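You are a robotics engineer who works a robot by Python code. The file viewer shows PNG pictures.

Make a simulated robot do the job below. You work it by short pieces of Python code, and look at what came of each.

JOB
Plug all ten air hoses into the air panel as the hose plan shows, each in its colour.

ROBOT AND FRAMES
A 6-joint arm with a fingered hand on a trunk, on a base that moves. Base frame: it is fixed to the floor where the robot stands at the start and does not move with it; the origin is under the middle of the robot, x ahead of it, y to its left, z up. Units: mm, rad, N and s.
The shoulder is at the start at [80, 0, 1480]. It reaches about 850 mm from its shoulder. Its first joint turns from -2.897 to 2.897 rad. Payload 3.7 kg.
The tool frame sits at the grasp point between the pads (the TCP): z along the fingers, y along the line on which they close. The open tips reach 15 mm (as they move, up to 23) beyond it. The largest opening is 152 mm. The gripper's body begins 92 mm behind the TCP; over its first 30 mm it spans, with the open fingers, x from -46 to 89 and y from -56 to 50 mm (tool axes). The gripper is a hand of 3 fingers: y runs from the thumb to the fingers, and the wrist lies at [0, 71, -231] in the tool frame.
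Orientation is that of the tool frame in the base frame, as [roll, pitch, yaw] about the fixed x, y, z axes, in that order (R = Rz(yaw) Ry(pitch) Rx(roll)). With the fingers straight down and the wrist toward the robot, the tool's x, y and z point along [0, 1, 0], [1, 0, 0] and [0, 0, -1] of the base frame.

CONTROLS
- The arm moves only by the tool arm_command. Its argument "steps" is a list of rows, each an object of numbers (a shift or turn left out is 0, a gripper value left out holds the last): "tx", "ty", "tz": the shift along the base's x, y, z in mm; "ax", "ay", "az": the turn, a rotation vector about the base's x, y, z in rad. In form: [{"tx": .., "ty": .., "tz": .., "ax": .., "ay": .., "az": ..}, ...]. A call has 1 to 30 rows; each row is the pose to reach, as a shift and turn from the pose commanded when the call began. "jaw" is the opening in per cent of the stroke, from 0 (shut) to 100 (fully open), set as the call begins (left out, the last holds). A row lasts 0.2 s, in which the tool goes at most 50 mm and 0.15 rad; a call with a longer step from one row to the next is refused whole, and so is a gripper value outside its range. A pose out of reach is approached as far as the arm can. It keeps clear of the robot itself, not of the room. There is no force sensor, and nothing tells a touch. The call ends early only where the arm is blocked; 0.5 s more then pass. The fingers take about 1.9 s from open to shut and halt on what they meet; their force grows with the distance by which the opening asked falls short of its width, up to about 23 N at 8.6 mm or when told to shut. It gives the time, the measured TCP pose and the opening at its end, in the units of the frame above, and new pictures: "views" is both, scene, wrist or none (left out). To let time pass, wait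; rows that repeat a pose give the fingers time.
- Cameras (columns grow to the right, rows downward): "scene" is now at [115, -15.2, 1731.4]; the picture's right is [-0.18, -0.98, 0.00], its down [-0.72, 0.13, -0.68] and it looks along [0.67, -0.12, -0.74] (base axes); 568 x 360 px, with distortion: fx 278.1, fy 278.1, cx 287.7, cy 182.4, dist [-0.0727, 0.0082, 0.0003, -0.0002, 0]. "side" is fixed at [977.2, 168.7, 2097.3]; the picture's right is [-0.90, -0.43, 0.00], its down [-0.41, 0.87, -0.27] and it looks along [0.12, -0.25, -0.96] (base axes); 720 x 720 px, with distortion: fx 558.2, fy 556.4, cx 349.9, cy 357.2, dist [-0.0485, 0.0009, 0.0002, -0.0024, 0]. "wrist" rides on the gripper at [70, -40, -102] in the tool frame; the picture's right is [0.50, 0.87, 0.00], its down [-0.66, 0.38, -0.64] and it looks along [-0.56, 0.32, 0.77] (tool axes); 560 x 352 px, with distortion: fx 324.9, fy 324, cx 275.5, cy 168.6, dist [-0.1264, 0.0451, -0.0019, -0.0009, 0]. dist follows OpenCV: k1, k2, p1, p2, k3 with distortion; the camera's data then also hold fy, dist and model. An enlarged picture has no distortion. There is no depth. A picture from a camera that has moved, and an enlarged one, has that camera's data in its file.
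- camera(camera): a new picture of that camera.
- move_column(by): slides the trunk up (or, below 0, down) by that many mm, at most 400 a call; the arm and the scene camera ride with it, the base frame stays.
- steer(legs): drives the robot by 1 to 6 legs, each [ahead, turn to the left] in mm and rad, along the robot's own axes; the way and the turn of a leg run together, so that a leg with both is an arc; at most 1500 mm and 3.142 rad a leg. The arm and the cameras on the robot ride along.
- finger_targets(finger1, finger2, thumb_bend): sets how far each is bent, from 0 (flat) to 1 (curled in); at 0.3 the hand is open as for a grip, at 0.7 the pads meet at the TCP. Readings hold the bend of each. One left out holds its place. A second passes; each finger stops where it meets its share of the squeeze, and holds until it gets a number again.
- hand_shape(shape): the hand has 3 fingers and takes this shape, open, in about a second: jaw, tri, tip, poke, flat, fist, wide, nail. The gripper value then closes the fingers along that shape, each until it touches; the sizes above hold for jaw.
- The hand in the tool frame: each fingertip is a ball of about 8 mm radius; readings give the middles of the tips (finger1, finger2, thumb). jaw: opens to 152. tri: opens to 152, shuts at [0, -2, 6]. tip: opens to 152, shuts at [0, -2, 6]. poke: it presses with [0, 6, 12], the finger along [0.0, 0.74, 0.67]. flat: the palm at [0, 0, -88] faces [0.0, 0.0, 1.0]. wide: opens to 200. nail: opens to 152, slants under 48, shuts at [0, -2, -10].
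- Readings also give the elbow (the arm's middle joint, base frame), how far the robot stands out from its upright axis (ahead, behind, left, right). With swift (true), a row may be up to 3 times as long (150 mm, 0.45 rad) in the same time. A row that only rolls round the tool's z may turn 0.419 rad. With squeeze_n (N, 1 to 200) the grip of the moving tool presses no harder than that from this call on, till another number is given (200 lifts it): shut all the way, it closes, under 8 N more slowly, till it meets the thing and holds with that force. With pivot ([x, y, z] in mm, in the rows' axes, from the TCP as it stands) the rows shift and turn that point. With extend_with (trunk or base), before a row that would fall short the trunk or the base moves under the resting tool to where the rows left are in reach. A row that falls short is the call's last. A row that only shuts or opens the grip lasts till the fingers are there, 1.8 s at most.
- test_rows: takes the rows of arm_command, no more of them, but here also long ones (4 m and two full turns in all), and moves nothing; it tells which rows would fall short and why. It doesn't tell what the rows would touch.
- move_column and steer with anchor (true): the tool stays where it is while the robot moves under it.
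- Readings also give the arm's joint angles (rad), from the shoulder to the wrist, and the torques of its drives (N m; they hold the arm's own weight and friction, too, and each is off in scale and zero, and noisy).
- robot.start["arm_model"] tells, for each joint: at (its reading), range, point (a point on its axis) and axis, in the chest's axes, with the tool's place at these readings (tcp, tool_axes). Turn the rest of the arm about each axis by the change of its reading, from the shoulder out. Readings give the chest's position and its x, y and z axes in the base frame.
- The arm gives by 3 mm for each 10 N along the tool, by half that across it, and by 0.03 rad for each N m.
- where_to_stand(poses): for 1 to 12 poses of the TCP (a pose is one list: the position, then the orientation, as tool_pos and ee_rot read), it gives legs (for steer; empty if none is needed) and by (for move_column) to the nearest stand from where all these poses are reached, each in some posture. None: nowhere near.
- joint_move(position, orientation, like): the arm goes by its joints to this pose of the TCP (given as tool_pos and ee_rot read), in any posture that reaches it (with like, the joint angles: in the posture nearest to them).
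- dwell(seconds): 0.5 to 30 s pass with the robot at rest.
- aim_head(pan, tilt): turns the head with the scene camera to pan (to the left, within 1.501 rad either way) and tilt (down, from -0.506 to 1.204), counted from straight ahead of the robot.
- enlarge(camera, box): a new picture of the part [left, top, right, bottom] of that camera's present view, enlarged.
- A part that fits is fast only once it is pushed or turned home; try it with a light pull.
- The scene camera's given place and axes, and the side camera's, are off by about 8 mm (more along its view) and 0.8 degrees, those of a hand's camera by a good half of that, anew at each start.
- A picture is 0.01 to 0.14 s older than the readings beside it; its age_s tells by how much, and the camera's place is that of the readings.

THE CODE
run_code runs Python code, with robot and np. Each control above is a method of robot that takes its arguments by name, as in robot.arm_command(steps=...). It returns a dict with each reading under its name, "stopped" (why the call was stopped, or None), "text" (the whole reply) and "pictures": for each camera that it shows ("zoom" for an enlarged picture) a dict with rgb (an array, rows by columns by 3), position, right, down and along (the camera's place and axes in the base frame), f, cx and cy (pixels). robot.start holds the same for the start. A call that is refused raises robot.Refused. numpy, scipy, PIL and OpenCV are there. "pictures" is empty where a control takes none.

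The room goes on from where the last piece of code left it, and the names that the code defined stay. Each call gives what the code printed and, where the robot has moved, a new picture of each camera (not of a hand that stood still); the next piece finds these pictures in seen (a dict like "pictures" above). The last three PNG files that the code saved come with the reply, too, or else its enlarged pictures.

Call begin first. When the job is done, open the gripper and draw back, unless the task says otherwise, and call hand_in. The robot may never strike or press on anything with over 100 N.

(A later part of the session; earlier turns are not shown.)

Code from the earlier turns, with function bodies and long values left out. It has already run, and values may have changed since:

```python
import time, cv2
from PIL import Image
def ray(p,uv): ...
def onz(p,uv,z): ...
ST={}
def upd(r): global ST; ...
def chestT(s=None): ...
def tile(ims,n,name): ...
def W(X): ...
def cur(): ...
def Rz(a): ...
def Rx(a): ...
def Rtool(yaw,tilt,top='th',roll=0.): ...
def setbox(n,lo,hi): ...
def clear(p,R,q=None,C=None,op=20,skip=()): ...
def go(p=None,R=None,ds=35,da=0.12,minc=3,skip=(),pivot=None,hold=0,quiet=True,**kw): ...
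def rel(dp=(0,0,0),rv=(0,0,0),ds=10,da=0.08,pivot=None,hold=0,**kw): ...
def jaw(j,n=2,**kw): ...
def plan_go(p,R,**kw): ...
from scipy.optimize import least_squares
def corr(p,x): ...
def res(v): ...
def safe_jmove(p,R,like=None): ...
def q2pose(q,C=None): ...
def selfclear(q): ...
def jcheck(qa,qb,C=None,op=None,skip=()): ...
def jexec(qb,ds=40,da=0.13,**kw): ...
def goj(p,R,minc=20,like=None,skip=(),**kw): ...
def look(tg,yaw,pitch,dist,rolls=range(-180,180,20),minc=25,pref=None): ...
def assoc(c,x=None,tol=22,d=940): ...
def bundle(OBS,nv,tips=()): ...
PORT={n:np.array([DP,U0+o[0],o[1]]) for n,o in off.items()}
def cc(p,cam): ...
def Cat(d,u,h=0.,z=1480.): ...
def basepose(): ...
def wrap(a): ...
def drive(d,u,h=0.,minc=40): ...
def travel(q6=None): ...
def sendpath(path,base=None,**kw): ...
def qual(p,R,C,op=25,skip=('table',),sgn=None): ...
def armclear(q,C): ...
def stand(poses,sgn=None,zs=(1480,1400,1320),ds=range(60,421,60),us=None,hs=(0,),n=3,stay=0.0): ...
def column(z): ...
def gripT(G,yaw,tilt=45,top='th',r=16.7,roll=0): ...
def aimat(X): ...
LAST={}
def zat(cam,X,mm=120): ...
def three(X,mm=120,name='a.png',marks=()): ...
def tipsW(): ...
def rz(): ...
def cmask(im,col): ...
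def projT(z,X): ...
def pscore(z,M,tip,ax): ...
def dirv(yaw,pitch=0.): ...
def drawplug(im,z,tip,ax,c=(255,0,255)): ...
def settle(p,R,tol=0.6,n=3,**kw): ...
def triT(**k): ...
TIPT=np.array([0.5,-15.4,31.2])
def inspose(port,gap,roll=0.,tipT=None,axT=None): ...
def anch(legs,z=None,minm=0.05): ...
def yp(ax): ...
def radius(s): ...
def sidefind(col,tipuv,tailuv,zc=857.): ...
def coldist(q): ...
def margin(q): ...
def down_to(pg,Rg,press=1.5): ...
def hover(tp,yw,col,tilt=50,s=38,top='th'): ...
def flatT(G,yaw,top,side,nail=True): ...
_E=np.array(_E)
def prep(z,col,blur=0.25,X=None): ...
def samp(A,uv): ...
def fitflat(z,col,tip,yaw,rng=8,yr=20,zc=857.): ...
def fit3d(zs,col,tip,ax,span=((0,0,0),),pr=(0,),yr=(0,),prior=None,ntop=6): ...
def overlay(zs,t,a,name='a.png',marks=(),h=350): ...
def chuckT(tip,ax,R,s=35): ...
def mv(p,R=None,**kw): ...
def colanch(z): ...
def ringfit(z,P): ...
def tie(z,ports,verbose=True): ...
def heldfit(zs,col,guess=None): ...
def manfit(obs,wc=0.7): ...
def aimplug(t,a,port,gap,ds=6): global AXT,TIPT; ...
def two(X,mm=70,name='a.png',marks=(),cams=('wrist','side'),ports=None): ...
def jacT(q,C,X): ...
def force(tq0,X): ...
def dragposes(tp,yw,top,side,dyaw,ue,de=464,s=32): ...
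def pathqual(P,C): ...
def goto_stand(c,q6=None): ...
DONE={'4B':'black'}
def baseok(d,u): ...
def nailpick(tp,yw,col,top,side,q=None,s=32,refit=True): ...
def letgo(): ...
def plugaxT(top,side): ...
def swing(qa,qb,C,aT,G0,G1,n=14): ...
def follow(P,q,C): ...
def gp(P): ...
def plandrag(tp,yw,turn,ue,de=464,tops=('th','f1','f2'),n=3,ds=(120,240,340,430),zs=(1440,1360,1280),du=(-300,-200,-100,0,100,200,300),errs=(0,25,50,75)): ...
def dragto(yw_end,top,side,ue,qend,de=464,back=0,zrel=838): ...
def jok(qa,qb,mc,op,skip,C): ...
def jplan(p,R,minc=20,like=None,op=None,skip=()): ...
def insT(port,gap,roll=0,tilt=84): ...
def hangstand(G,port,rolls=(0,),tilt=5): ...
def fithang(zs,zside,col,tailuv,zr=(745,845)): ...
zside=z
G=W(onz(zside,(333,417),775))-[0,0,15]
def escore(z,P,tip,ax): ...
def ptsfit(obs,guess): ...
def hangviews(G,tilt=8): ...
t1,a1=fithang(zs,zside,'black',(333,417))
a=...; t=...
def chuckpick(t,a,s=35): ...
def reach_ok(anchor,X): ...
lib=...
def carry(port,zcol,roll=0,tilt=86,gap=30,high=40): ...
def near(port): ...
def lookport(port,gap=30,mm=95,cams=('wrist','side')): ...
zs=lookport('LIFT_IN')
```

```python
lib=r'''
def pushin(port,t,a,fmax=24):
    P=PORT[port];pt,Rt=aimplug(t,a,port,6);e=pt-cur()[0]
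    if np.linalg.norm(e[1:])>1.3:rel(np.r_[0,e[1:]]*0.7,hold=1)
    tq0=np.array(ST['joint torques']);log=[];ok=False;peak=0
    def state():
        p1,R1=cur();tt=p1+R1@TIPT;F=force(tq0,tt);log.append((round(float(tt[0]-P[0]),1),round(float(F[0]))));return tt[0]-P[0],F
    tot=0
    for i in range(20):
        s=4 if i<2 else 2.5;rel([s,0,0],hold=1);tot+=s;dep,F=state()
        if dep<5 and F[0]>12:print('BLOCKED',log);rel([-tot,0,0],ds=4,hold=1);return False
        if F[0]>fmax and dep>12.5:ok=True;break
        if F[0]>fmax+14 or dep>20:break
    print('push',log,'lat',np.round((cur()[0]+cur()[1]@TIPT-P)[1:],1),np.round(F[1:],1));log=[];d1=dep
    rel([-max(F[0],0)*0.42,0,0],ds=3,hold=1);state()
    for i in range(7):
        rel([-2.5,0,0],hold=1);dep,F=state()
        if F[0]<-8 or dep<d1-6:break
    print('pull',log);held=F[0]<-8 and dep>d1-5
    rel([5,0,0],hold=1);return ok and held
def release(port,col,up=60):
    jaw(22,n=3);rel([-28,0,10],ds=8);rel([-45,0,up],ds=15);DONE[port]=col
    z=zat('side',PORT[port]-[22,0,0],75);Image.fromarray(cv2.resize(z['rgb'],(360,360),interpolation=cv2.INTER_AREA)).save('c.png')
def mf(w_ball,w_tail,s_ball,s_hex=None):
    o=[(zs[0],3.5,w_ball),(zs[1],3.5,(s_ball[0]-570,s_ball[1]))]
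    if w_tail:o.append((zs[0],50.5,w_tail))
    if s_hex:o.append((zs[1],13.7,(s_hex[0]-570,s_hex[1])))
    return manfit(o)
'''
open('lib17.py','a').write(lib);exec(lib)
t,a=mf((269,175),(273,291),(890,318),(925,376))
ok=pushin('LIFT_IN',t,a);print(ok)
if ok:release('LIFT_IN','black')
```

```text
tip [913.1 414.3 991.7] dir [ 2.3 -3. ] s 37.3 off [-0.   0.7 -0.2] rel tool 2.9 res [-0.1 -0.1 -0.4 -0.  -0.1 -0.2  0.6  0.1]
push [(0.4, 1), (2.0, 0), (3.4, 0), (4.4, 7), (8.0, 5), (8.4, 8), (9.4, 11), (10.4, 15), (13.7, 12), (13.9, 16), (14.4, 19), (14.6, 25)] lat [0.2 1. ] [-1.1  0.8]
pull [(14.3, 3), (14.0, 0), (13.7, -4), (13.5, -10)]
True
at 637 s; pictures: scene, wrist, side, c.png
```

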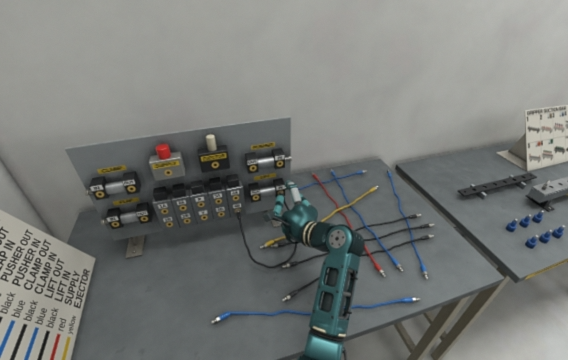

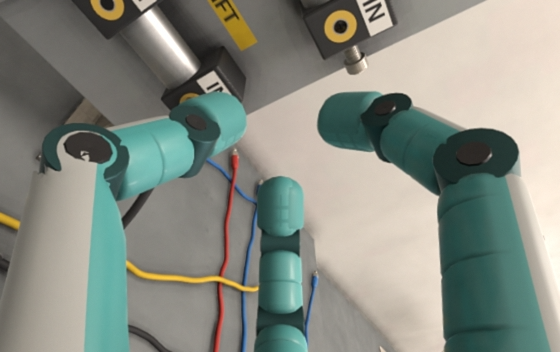

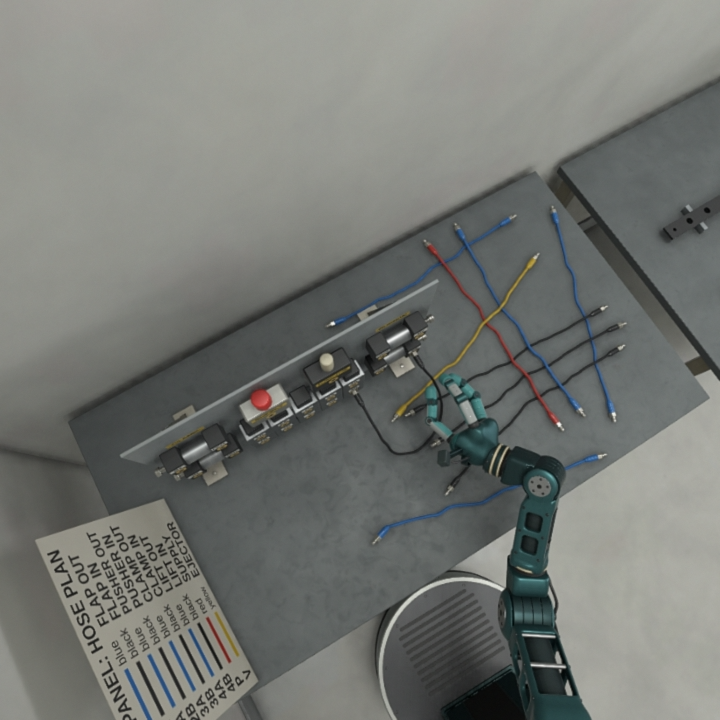

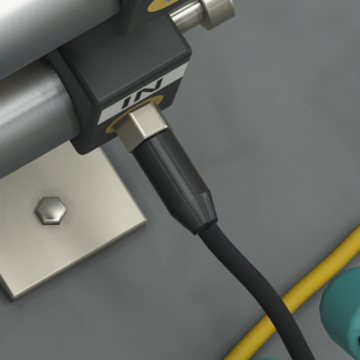

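```python
lib=r'''
def plugboxes():
    for n in DONE:setbox('pl_'+n,PORT[n]-[38,8,8],PORT[n]+[0,8,8])
def release(port,col,up=60):
    jaw(22,n=3);rel([-28,0,10],ds=8);rel([-45,0,up],ds=15);DONE[port]=col;plugboxes()
    z=zat('side',PORT[port]-[22,0,0],75);Image.fromarray(cv2.resize(z['rgb'],(360,360),interpolation=cv2.INTER_AREA)).save('c.png')
def park(q6=None):
    p,R=cur()
    if p[0]>780 and p[2]<1250:
        c=plan_go(p+[-60,0,60],R)
        if c['ok'] and c['clear'][0]>5:go(p+[-60,0,60],R)
    b=basepose()[0]
    if b[2]<1400:column(1400)
    travel(q6)
def fetch(col,tp,yw,turn,ue,de=462,zrel=836,s=31,pick=0,**kw):
    global LASTF
    pl=plandrag(tp,yw,turn,ue,de,**kw);_,m,top,side,dy,c,back,qs_,qe=pl[pick];LASTF=(yw+dy,top,side,ue,qe,de,back,zrel)
    goto_stand(c,float(np.clip(qs_[6],-2.2,2.2)))
    if not nailpick(tp,yw,col,top,side,qs_,s=s):print('MISSED');return False
    return finish_fetch()
def finish_fetch():
    ye,top,side,ue,qe,de,back,zrel=LASTF
    dragto(ye,top,side,ue,qe,de=de,back=back,zrel=zrel)
    if np.mean([x[0] for x in rz()])<11.5:print('LOST on the way')
    letgo();upd(robot.hand_shape(shape='jaw'));jaw(24,n=2);park(-1.5)
    if de<520:
        global zside
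        zside=zat('side',np.array([490,ue,815.]),200);Image.fromarray(zside['rgb']).save('c.png')
    return True
'''
open('lib18.py','w').write(lib);exec(lib);plugboxes()
tp,yw,sc=sidefind('blue',(607,455),(588,460));print(tp,yw,sc)
park(0)
fetch('blue',tp,yw,45,270,de=880,zrel=872)
```

```text
[553.841 134.891 857.   ] -106.05594870969065 0.79
(0.3, 'th', 1, 45, (340, 402, 0, 1440), 0)
(0.3, 'th', 1, 45, (430, 402, 0, 1440), 0)
(0.3, 'th', 1, 45, (430, 502, 0, 1440), 0)
Traceback (most recent call last):
  File "code97", line 35, in <module>
    fetch('blue',tp,yw,45,270,de=880,zrel=872)
    ~~~~~^^^^^^^^^^^^^^^^^^^^^^^^^^^^^^^^^^^^^
RuntimeError: drive not clear [(True, np.float64(1.7556619315899735), 15.1, [[0, np.float64(-0.8689268879908565)], [np.float64(273.7680096510317), 0], [0, np.float64(0.886735043599117)]]), (True, np.float64(4.527523375589612), 11.1, [[0, np.float64(2.272665765598936)], [np.float64(-273.7680096510317), 0], [0, np.float64(-2.254857609990676)]])]
at 648 s; pictures: scene, wrist, side, 637_zoom.png
```

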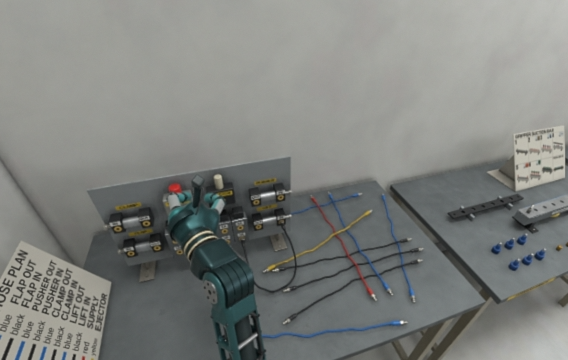

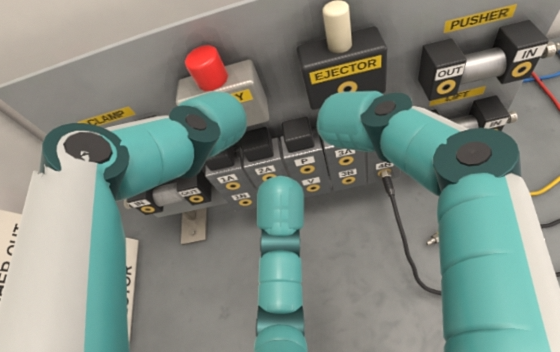

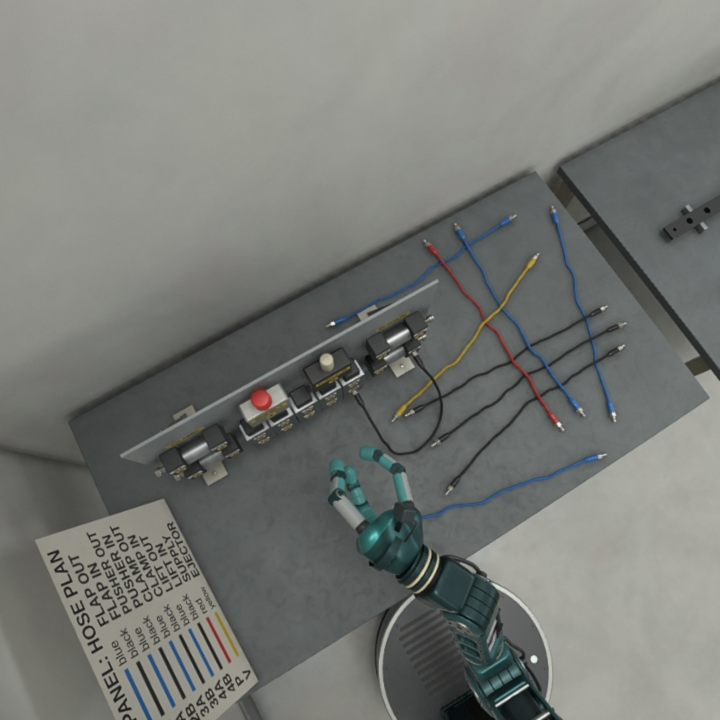

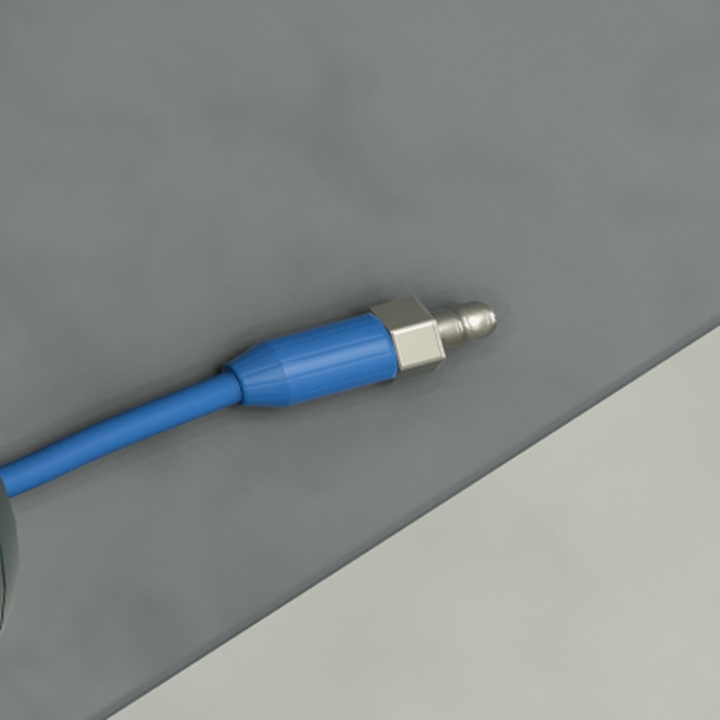

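```python
lib=r'''
def travel(q6=None):
    qc=np.array(ST['joint angles']);q6=qc[6] if q6 is None else q6
    q=np.array([0,0.2,0,2.35,np.clip(qc[4],-0.5,0.5),-0.9+0.22*min(abs(q6),2.2),q6])
    if np.abs(q-qc).max()>0.03:goj(*q2pose(q),like=q)
def goto_stand(c,q6=None):
    b,h0=basepose()
    if np.hypot(c[0]-b[0],c[1]-b[1])>14 or abs(c[2]-np.degrees(h0))>5:
        column(max(b[2],1440));travel(q6);drive(c[0],c[1],c[2])
    column(c[3])
'''
open('lib18.py','a').write(lib);exec(lib)
fetch('blue',tp,yw,45,270,de=880,zrel=872)
```

```text
(0.3, 'th', 1, 45, (340, 402, 0, 1440), 0)
(0.3, 'th', 1, 45, (430, 402, 0, 1440), 0)
(0.3, 'th', 1, 45, (430, 502, 0, 1440), 0)
base [ 336.  407. 1442.] 0.5
wrist fit [ 0.7 -0.3  0. ] -0.9 0.9
tips [858.6 858.3 858.5] [[14.3, -11.1], [12.4, -12.0], [18.0, -10.2]]
at edge [[14.3, -11.1], [12.6, -11.0], [18.0, -10.2]]
at 700 s; pictures: scene, wrist, side, a.png
```

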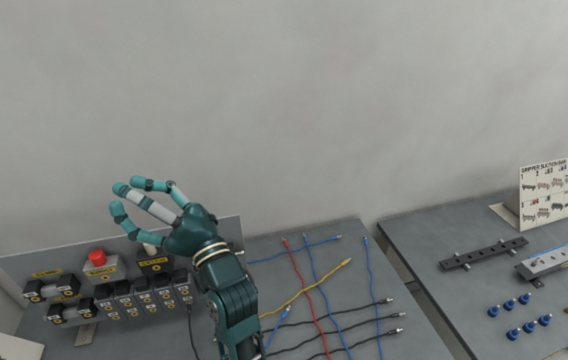

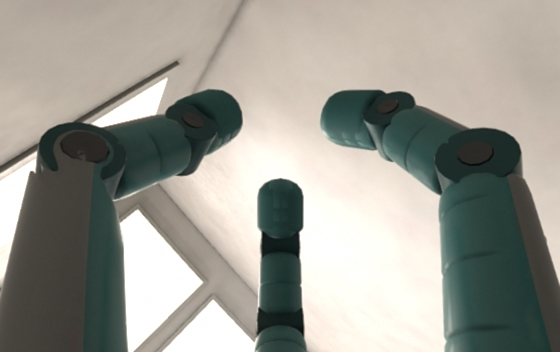

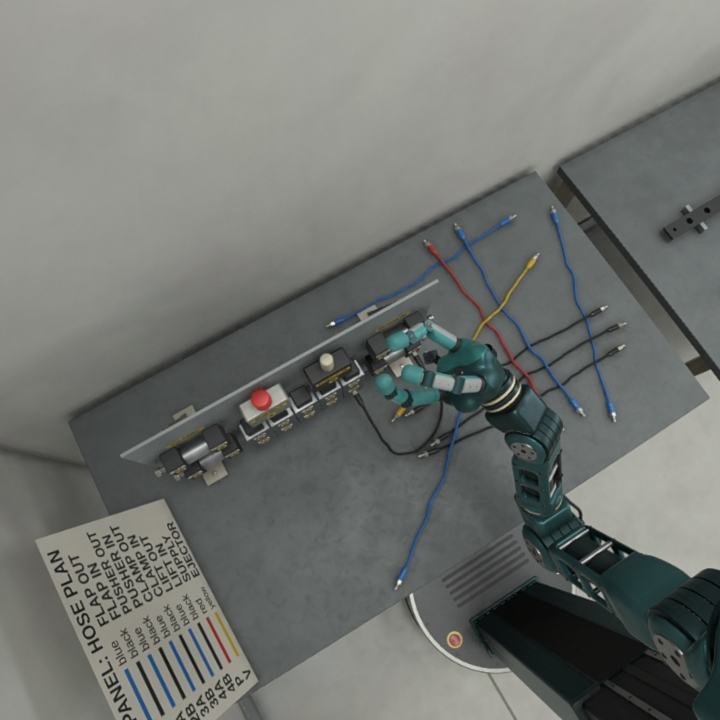

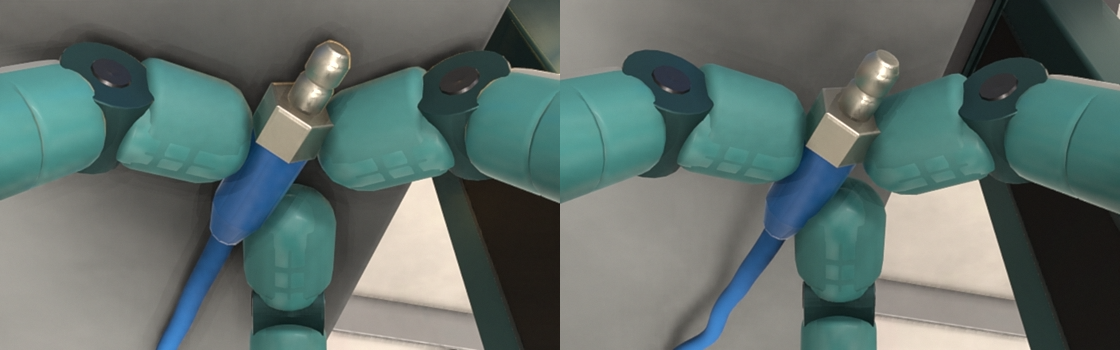

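```python
tp,yw,sc=sidefind('blue',(396,590),(405,570));print(tp,yw,sc)
fetch('blue',tp,yw,165-yw,515,de=464)
```

```text
[553.915 684.264 857.   ] 121.32304680228756 0.9
(0.3, 'th', -1, 44, (430, 300, 0, 1440), 0)
(0.24, 'th', -1, 44, (430, 400, 0, 1440), 0)
(0.3, 'f1', 1, 44, (240, 300, 0, 1440), 0)
base [ 428.  298. 1442.] -0.7
wrist fit [ 0.5 -1.6  0. ] 1.3 0.98
tips [858.1 858.7 858.1] [[13.8, -10.7], [13.2, -10.1], [18.4, -10.1]]
at edge [[13.8, -10.7], [13.2, -10.1], [18.6, -11.0]]
Traceback (most recent call last):
  File "code99", line 3, in <module>
    fetch('blue',tp,yw,165-yw,515,de=464)
    ~~~~~^^^^^^^^^^^^^^^^^^^^^^^^^^^^^^^^
RuntimeError: no joint plan [array([ 0.001,  0.2  ,  0.   ,  2.35 , -0.42 , -0.57 , -1.501]), array([0.001, 0.2  , 0.   , 2.35 , 2.721, 0.57 , 1.641])]
at 741 s; pictures: scene, wrist, side, a.png
```

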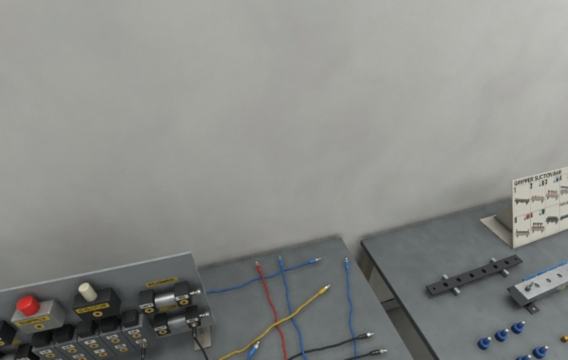

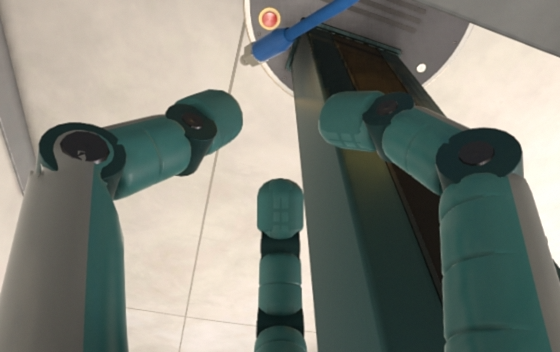

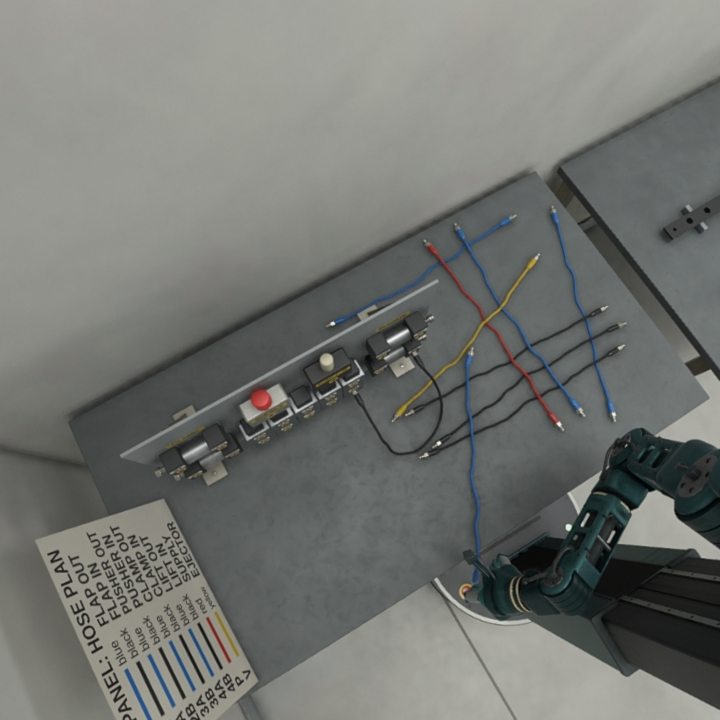

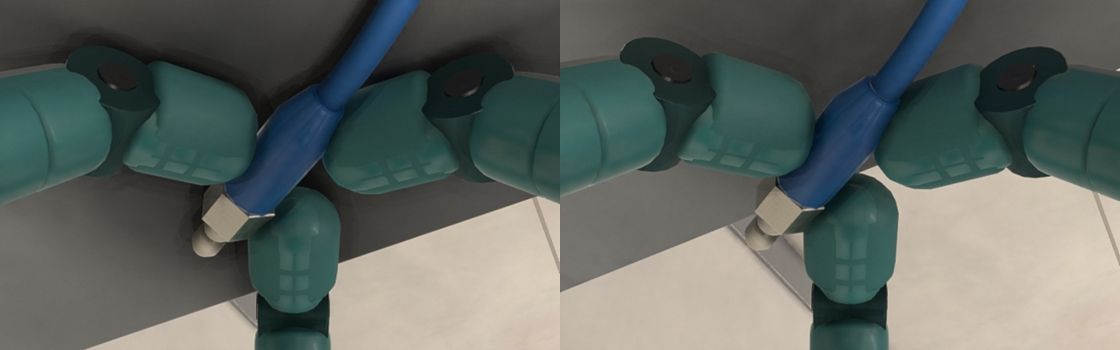

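```python
lib=r'''
def park(q6=None):
    p,R=cur()
    for dp in ([[-60,0,60]] if p[0]>780 and p[2]<1250 else [[130,0,70],[110,0,30],[60,0,30]] if p[0]<560 else []):
        c=plan_go(p+dp,R)
        if c['ok'] and c['clear'][0]>5 and c['margin']>0.02:go(p+dp,R);break
    if basepose()[0][2]<1400:column(1400)
    travel(q6)
def hangfind(col,ue):
    """tail of the hanging plug in the side view, by colour and edges"""
    z=zat('side',np.array([490,ue,815.]),200);Image.fromarray(z['rgb']).save('c.png');return z
'''
open('lib18.py','a').write(lib);exec(lib)
park(-1.5);zside=hangfind('blue',515)
```

```text
at 751 s; pictures: scene, wrist, side, c.png
```

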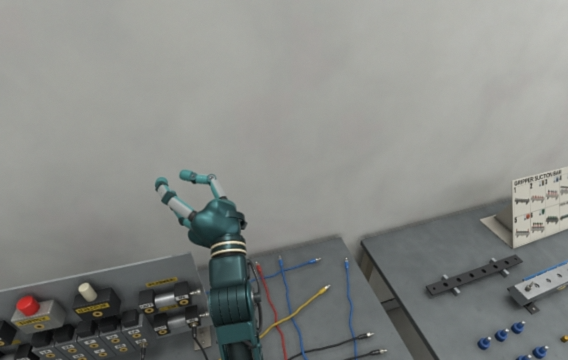

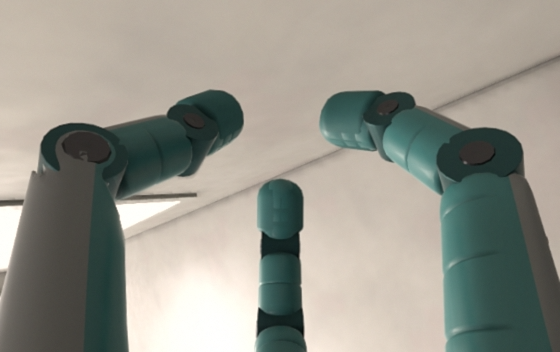

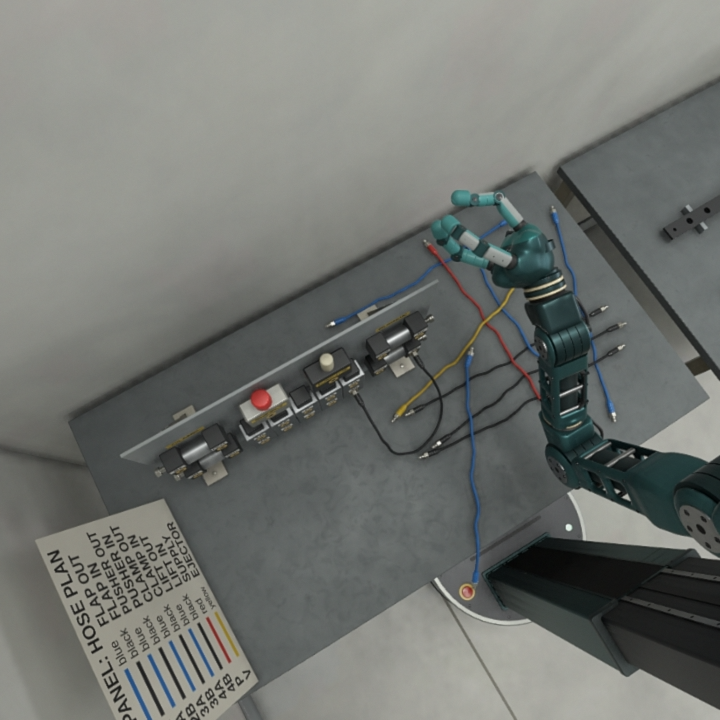

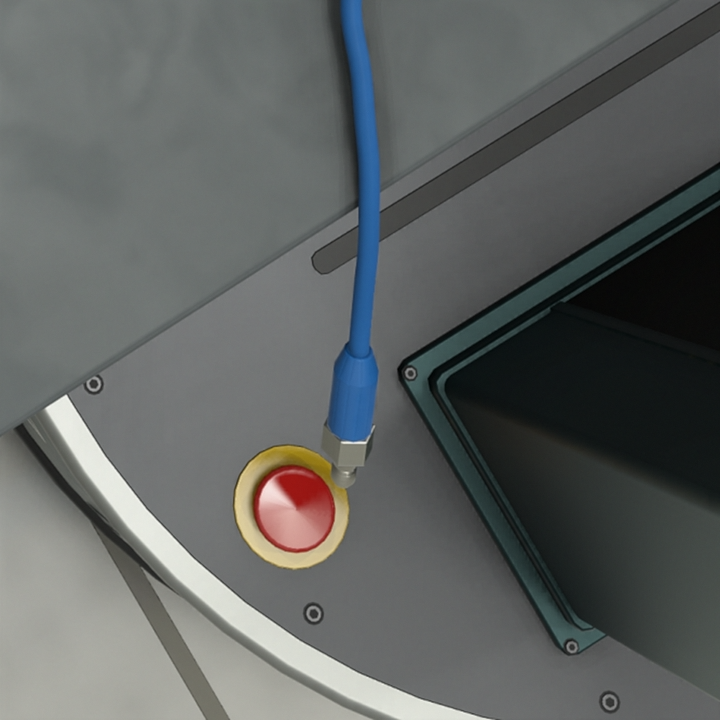

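```python
lib=r'''
def straight(L):
    r=upd(robot.steer(legs=[[float(L),0]]))
    if r['stopped']:print('!!',r['stopped'])
def goto_stand(c,q6=None):
    b,h0=basepose()
    if np.hypot(c[0]-b[0],c[1]-b[1])>14 or abs(c[2]-np.degrees(h0))>5:
        column(max(b[2],1440));travel(q6)
        if abs(c[1]-b[1]-(c[0]-b[0])*np.tan(h0))<25 and abs(c[2]-np.degrees(h0))<5:straight((c[0]-b[0])/np.cos(h0))
        else:
            dm=min(c[0],200)
            if b[0]>215 or abs(b[0]-dm)>abs(b[1]-c[1])*0.5:straight((dm-b[0])/np.cos(h0))
            drive(dm,c[1]-(c[0]-dm)*np.tan(np.radians(c[2])),c[2])
            if c[0]-dm>10:straight((c[0]-basepose()[0][0])/np.cos(np.radians(c[2])))
    column(c[3])
def chuckpick(t,a,s=35):
    yaw=180+np.clip(wrap(np.arctan2(a[1],a[0])-np.pi)*180/np.pi*0.5,-18,18)*(np.hypot(a[0],a[1])>0.35)
    ay=Rz(np.radians(180-yaw))@a
    want=np.clip(np.degrees(np.arctan2(-ay[0],-ay[2])),-5,30);side=np.clip(np.degrees(np.arcsin(ay[1])),-15,15);best=None
    for tilt in np.arange(want,-9,-3.):
        R=Rz(np.radians(yaw-180))@Rx(np.radians(side))@Rtool(180,tilt,'f1');p,_=chuckT(t,a,R,s)
        if clear(p,R,op=38)[0]>=5 and min(qual(p+dp,R,chestT())[0] for dp in ([0,0,0],[-22,0,25],[0,0,45]))>0.04:best=(p,R);break
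    if best is None:raise RuntimeError('no chuck pose')
    p,R=best;print('tilt',round(tilt),'misalign',round(np.degrees(np.arccos(a@R[:,2]))))
    fw=dirv(yaw);k=22 if a[2]<-0.8 else 12
    go(p+fw*k+[0,0,28],R,ds=12,minc=0);jaw(26,n=2);go(p+fw*k*0.35+[0,0,11],R,ds=6,minc=0);go(p,R,ds=4,minc=-2,hold=1)
    w1=zat('wrist',t-a*25,120)
    jaw(0,n=5,squeeze_n=200);r0=rz()
    rel([0,0,40],ds=10);w3=zat('wrist',tipsW().mean(0),120);print(r0,rz(),ST['opening'])
    tile([w['rgb'] for w in (w1,w3)],2,'b.png');rr=[x[0] for x in rz()]
    return 9.5<np.mean(rr)<15
def carry(port,zcol,roll=0,tilt=86,gap=30,high=40):
    p0,R0=cur();Rv=Rtool(180,3,'f1')
    go([500,p0[1],905],Rv,ds=14,da=0.06,minc=0)
    c=plan_go([540,p0[1],965],Rv)
    if c['ok'] and c['margin']>0.03:go([540,p0[1],965],Rv,ds=16)
    P=PORT[port];R=Rx(np.radians(roll))@Rtool(0,tilt-8,'f1');pm=np.array([745,(P[1]*2+p0[1])/3,max(P[2],1000)+high])
    goj(pm,R,ds=22,da=0.1)
    if abs(zcol-basepose()[0][2])>15:colanch(zcol)
    p,R=insT(port,gap,roll,tilt);go(p-[40,0,0],R,ds=15,da=0.08);go(p,R,ds=12);print(rz(),np.array(ST['joint angles']))
def take(col,tailuv,port,rolls=(0,),tilt=86,ztail=810,stop=False):
    global zs,HS,HT
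    G=W(onz(zside,tailuv,ztail))-[5,0,12]
    HS=hangstand(G,port,rolls=rolls);goto_stand(HS[3],-1.5)
    zz=hangviews(G);t,a=fithang(zz,zside,col,tailuv);HT=(t,a,zz);overlay(zz,t,a,name='c.png')
    if stop or sum(fit3d.last)<0.75:print('check the fit');return
    take2(port,tilt)
def take2(port,tilt=86):
    global zs
    if not chuckpick(*HT[:2]):print('MISSED');return
    carry(port,HS[4],roll=HS[5],tilt=tilt);zs=lookport(port)
def fithang(zs,zside,col,tailuv,zr=(735,848)):
    tails=[W(onz(zside,tailuv,z)) for z in np.arange(zr[0],zr[1],3.)];Pb=[prep(z,col,1.0,tails[len(tails)//2]) for z in zs];c=[]
    for X in tails:
        for pi in range(-95,-14,10):
            for ya in (120,140,160,180,200,220,240):
                a=dirv(ya,pi);c.append((sum(escore(z,P,X+a*50.5,a) for z,P in zip(zs,Pb)),X,a))
    c.sort(key=lambda x:-x[0]);best=None
    o,v=ray(zside,tailuv);o=W(o);v=W(v)
    def prior(t,a):
        e=t-a*50.5-o;e=e-v*(e@v);return 0.004*(e@e)
    for sc,X,a in c[:4]:
        t,a,s=fit3d(zs+[zside],col,X+a*50.5,a+1e-6,prior=prior,ntop=1)
        if best is None or sum(s)>sum(best[2]):best=(t,a,s)
    fit3d.last=best[2][:2];print('hang tip',np.round(best[0],1),'dir',yp(best[1]),np.array(best[2]));return best[:2]
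'''
open('lib19.py','w').write(lib);exec(lib)
take('blue',(358,352),'4A',tilt=82)
```

```text
[(0.38, 0.39, (120, 663, 0, 1440), 1240, 0), (0.32, 0.45, (170, 663, 0, 1440), 1300, 0), (0.3, 0.45, (120, 613, 0, 1440), 1240, 0)]
base [ 138.  659. 1442.] -2.3
hang tip [458.1 533.9 789.1] dir [149.1 -39.1] [0.74 0.67 0.8 ]
tilt 9 misalign 40
[[11.3, 5.2], [12.7, 5.8], [11.9, 5.9]] [[11.3, 5.2], [12.7, 5.8], [11.9, 5.9]] 9.6
[[11.7, 5.2], [11.5, 5.8], [11.2, 4.7]] [ 0.319  0.571  0.     1.532  0.902 -1.375  0.391]
wrist [('4A', np.float64(1.0))] [-0.7 -1.2 -0.8]
side [('4A', np.float64(0.89))] [-0.1  0.7 -0.1]
at 800 s; pictures: scene, wrist, side, c.png, b.png, a.png
```

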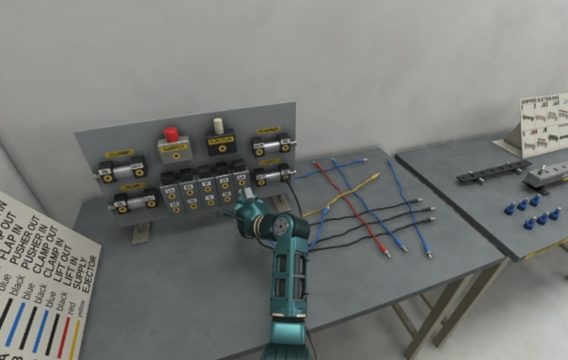

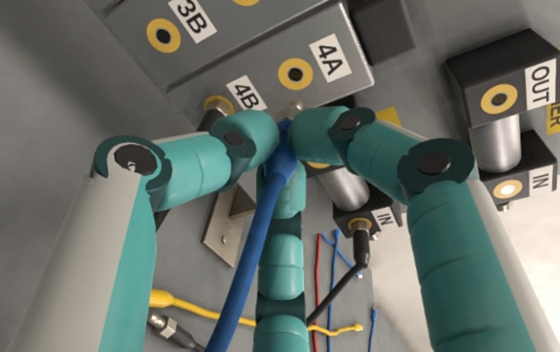

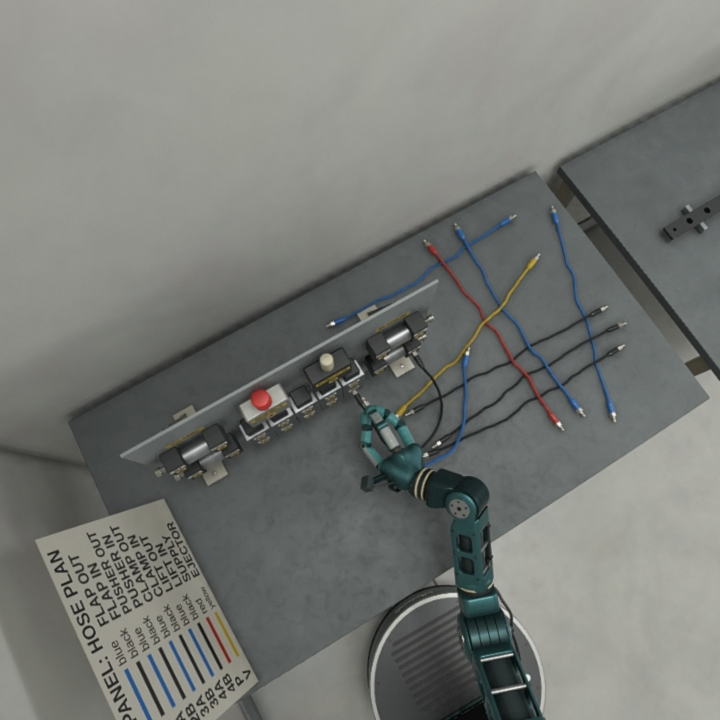

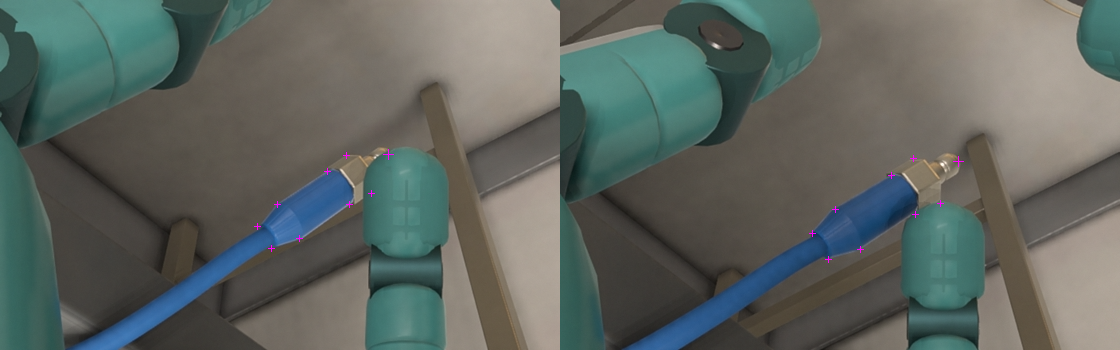

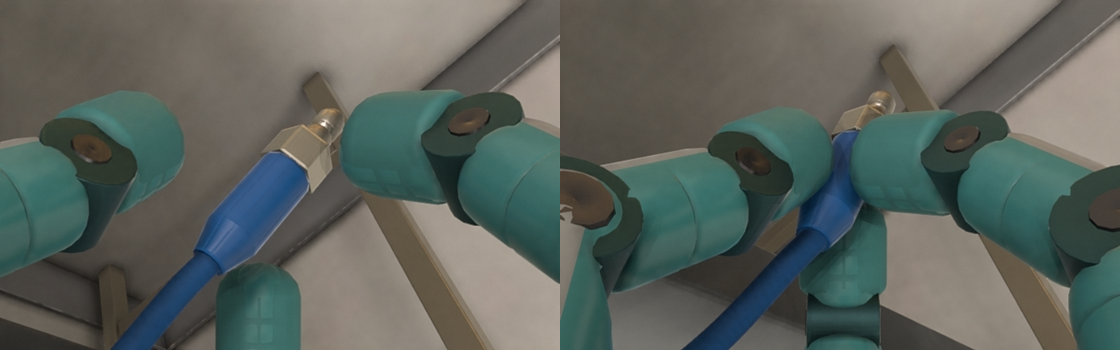

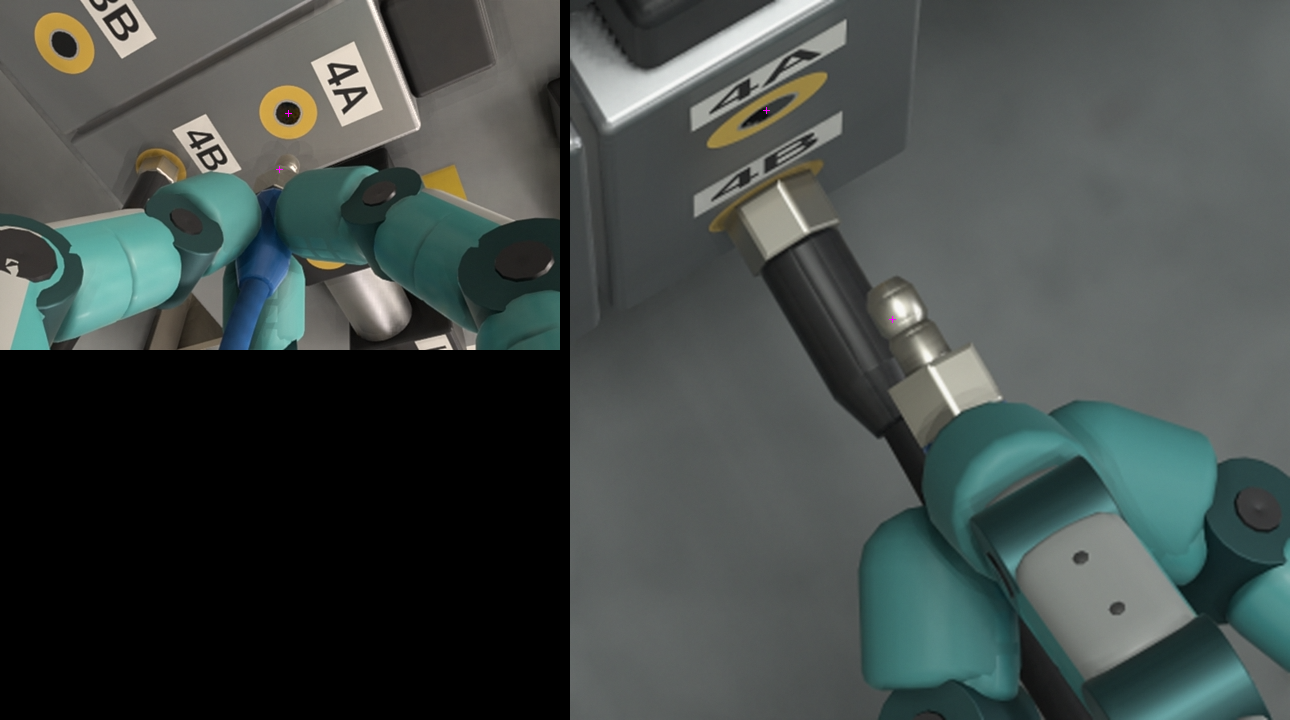

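```python
t,a=mf((288,165),(257,285),(897,304),(931,365))
ok=pushin('4A',t,a);print(ok)
if ok:
    release('4A','blue');park(0)
    tp,yw,sc=sidefind('blue',(468,347),(466,367));print(tp,yw,sc);overlay([LAST['side']],tp,dirv(yw))
```

```text
tip [ 914.6  553.7 1010.7] dir [-0.6  4.6] s 37.5 off [ 0.1  1.  -1. ] rel tool 12.4 res [ 0.1  0.3 -0.4 -0.3 -0.  -0.   0.1  0.3]
push [(-1.7, 0), (2.5, -1), (3.1, 3), (4.2, 5), (7.5, 3), (8.4, 7), (9.0, 12), (9.8, 14), (13.7, 12), (15.0, 13), (15.4, 18), (15.0, 23), (16.5, 26)] lat [-1.3  0.8] [-1.2 -0.5]
pull [(15.7, 2), (15.4, -3), (15.2, -4), (14.8, -8)]
True
[916.133 261.859 857.   ] -47.02936295400278 0.91
at 828 s; pictures: scene, wrist, side, c.png, a.png
```

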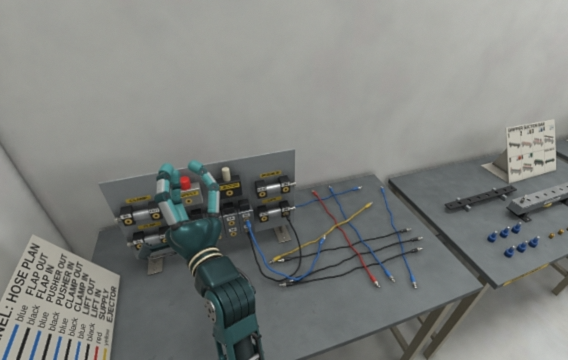

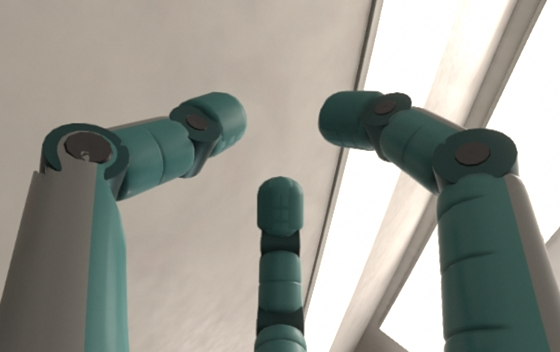

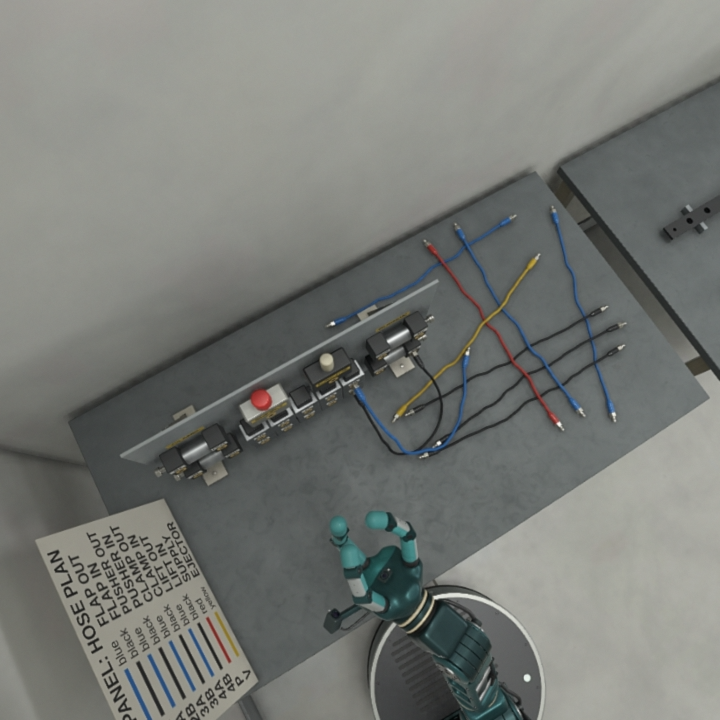

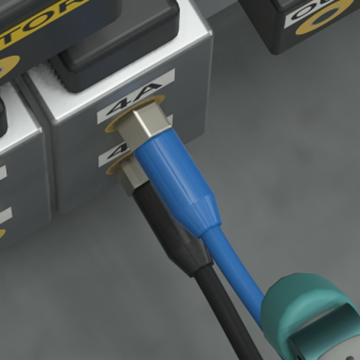

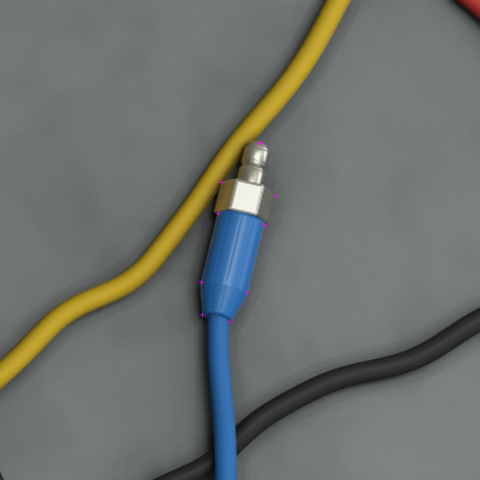

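```python
src=open('lib14.py').read();i=src.rindex('def plandrag');j=src.index('def dragto',i);f=src[i:j]
f=f.replace("errs=(0,25,50,75)):","errs=(0,25,50,75),sides=(1,-1)):").replace("for side in (1,-1):","for side in sides:").replace("if m2>0.06:","if m2>0.06 and selfclear(q2)>15:").replace("m-err/300+","m-err/300-(0.05 if c[0]>350 else 0)+")
open('lib20.py','w').write(f);exec(f)
src=open('lib14.py').read();i=src.index('def nailpick');j=src.index('def dragto',i);f=src[i:j]
f=f.replace("tile([w1['rgb'],w2['rgb']],2,'a.png')","tile([cv2.resize(w['rgb'],None,fx=.6,fy=.6,interpolation=cv2.INTER_AREA) for w in (w1,w2)],2,'a.png')")
open('lib20.py','a').write(f);exec(f)
fetch('blue',tp,yw,-180-yw,550,de=460,s=35,sides=(1,))
```

```text
(0.19, 'f2', 1, -133, (430, 206, 0, 1440), 0)
base [ 207.  200. 1439.] 0.5
wrist fit [1.1 1.2 0. ] 3.1 0.88
tips [860.8 862.9 860.8] [[7.7, -9.7], [20.1, -11.0], [14.3, -11.7]]
at edge [[7.7, -9.7], [18.3, -10.9], [13.7, -11.7]]
at 890 s; pictures: scene, wrist, side, a.png, c.png
```

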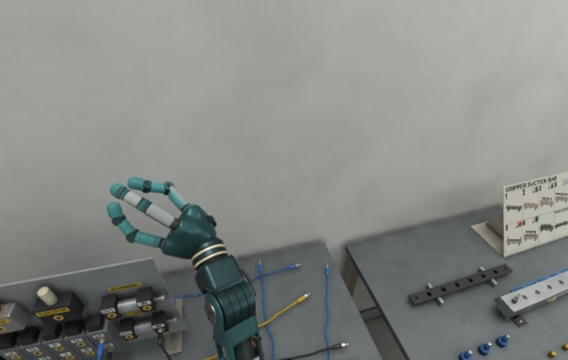

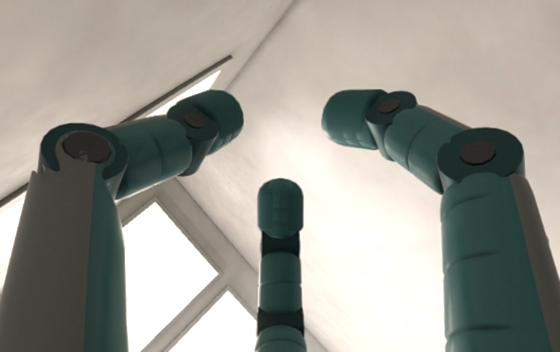

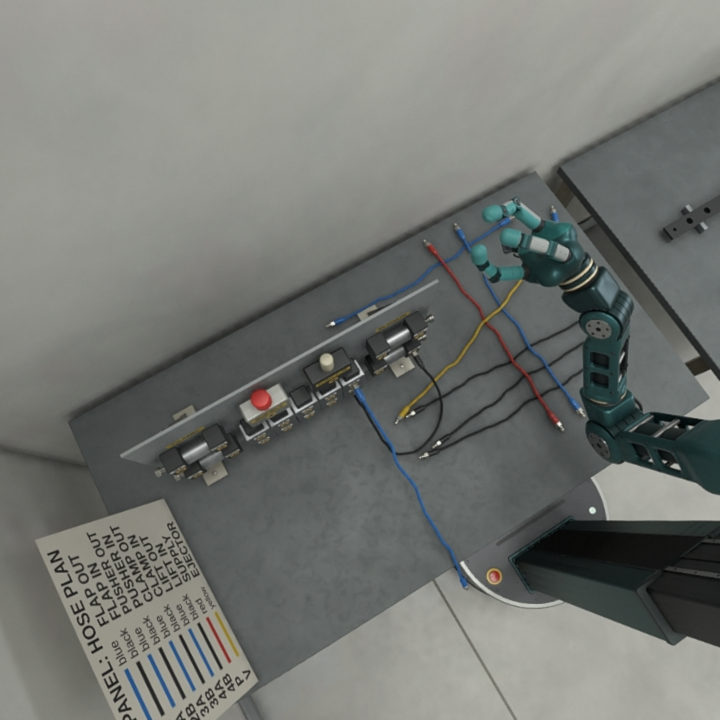

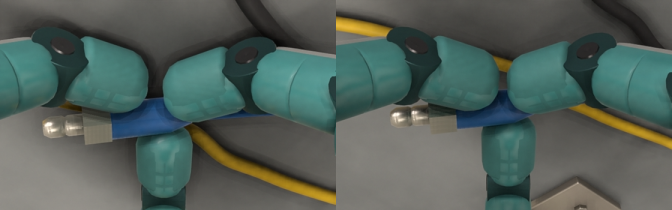

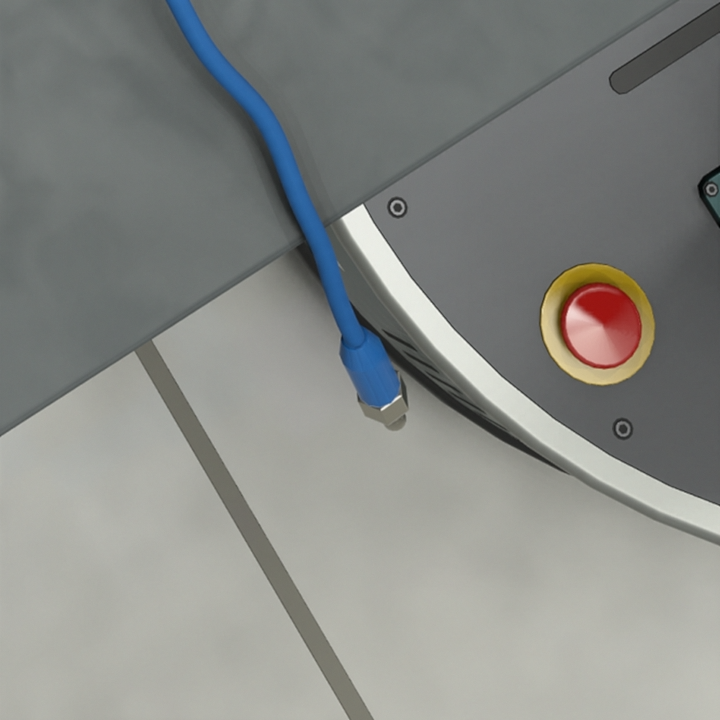

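```python
src=open('lib19.py').read();f=src[src.index('def chuckpick'):src.index('def carry')].replace("tile([w['rgb'] for w in (w1,w3)],2,'b.png')","tile([cv2.resize(w['rgb'],None,fx=.6,fy=.6,interpolation=cv2.INTER_AREA) for w in (w1,w3)],2,'b.png')")
f+=src[src.index('def take('):src.index('def take2')].replace("overlay(zz,t,a,name='c.png')","overlay(zz,t,a,name='c.png');Image.open('c.png').resize((672,210)).save('c.png')")
f+=r'''
def two(X,mm=70,name='a.png',marks=(),cams=('wrist','side'),ports=None):
    zs=[zat(c,X,mm*(1.25 if c!='side' else 1)) for c in cams]
    if ports:zs=[tie(z,ports) for z in zs]
    o=np.zeros((720 if 'scene' in cams else 560,1290,3),np.uint8)
    for c,z in zip(cams,zs):
        im=z['rgb'].copy()
        for m in marks:
            u=projT(z,np.array([m]))[0];cv2.drawMarker(im,(int(round(u[0])),int(round(u[1]))),(255,0,255),cv2.MARKER_CROSS,7,1)
        x,y={'wrist':(0,0),'scene':(0,360),'side':(570,0)}[c];im=im[:o.shape[0]-y];o[y:y+im.shape[0],x:x+im.shape[1]]=im
    Image.fromarray(o[:,:1130]).save(name);return zs
'''
open('lib21.py','w').write(f);exec(f)
take('blue',(353,338),'LIFT_OUT',tilt=84)
```

```text
[(0.33, 0.39, (170, 698, 0, 1440), 1240, 0), (0.29, 0.45, (170, 648, 0, 1440), 1240, 0), (0.3, 0.28, (120, 648, 0, 1440), 1240, 0)]
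base [ 169.  694. 1439.] 0.1
hang tip [460.3 545.5 778.9] dir [-175.3  -45.7] [0.47 0.67 0.72]
tilt 6 misalign 38
[[12.3, 4.9], [10.9, 5.2], [11.5, 5.1]] [[12.3, 4.9], [10.9, 5.2], [11.5, 5.1]] 11.2
[[12.1, 4.4], [10.4, 4.8], [11.5, 5.1]] [ 0.585  0.607  0.     1.384  1.059 -1.461  0.173]
wrist [('LIFT_OUT', np.float64(1.0))] [-0.5 -0.6 -1. ]
side [('LIFT_OUT', np.float64(0.86))] [-0.1  0.7 -0.1]
at 937 s; pictures: scene, wrist, side, c.png, b.png, a.png
```

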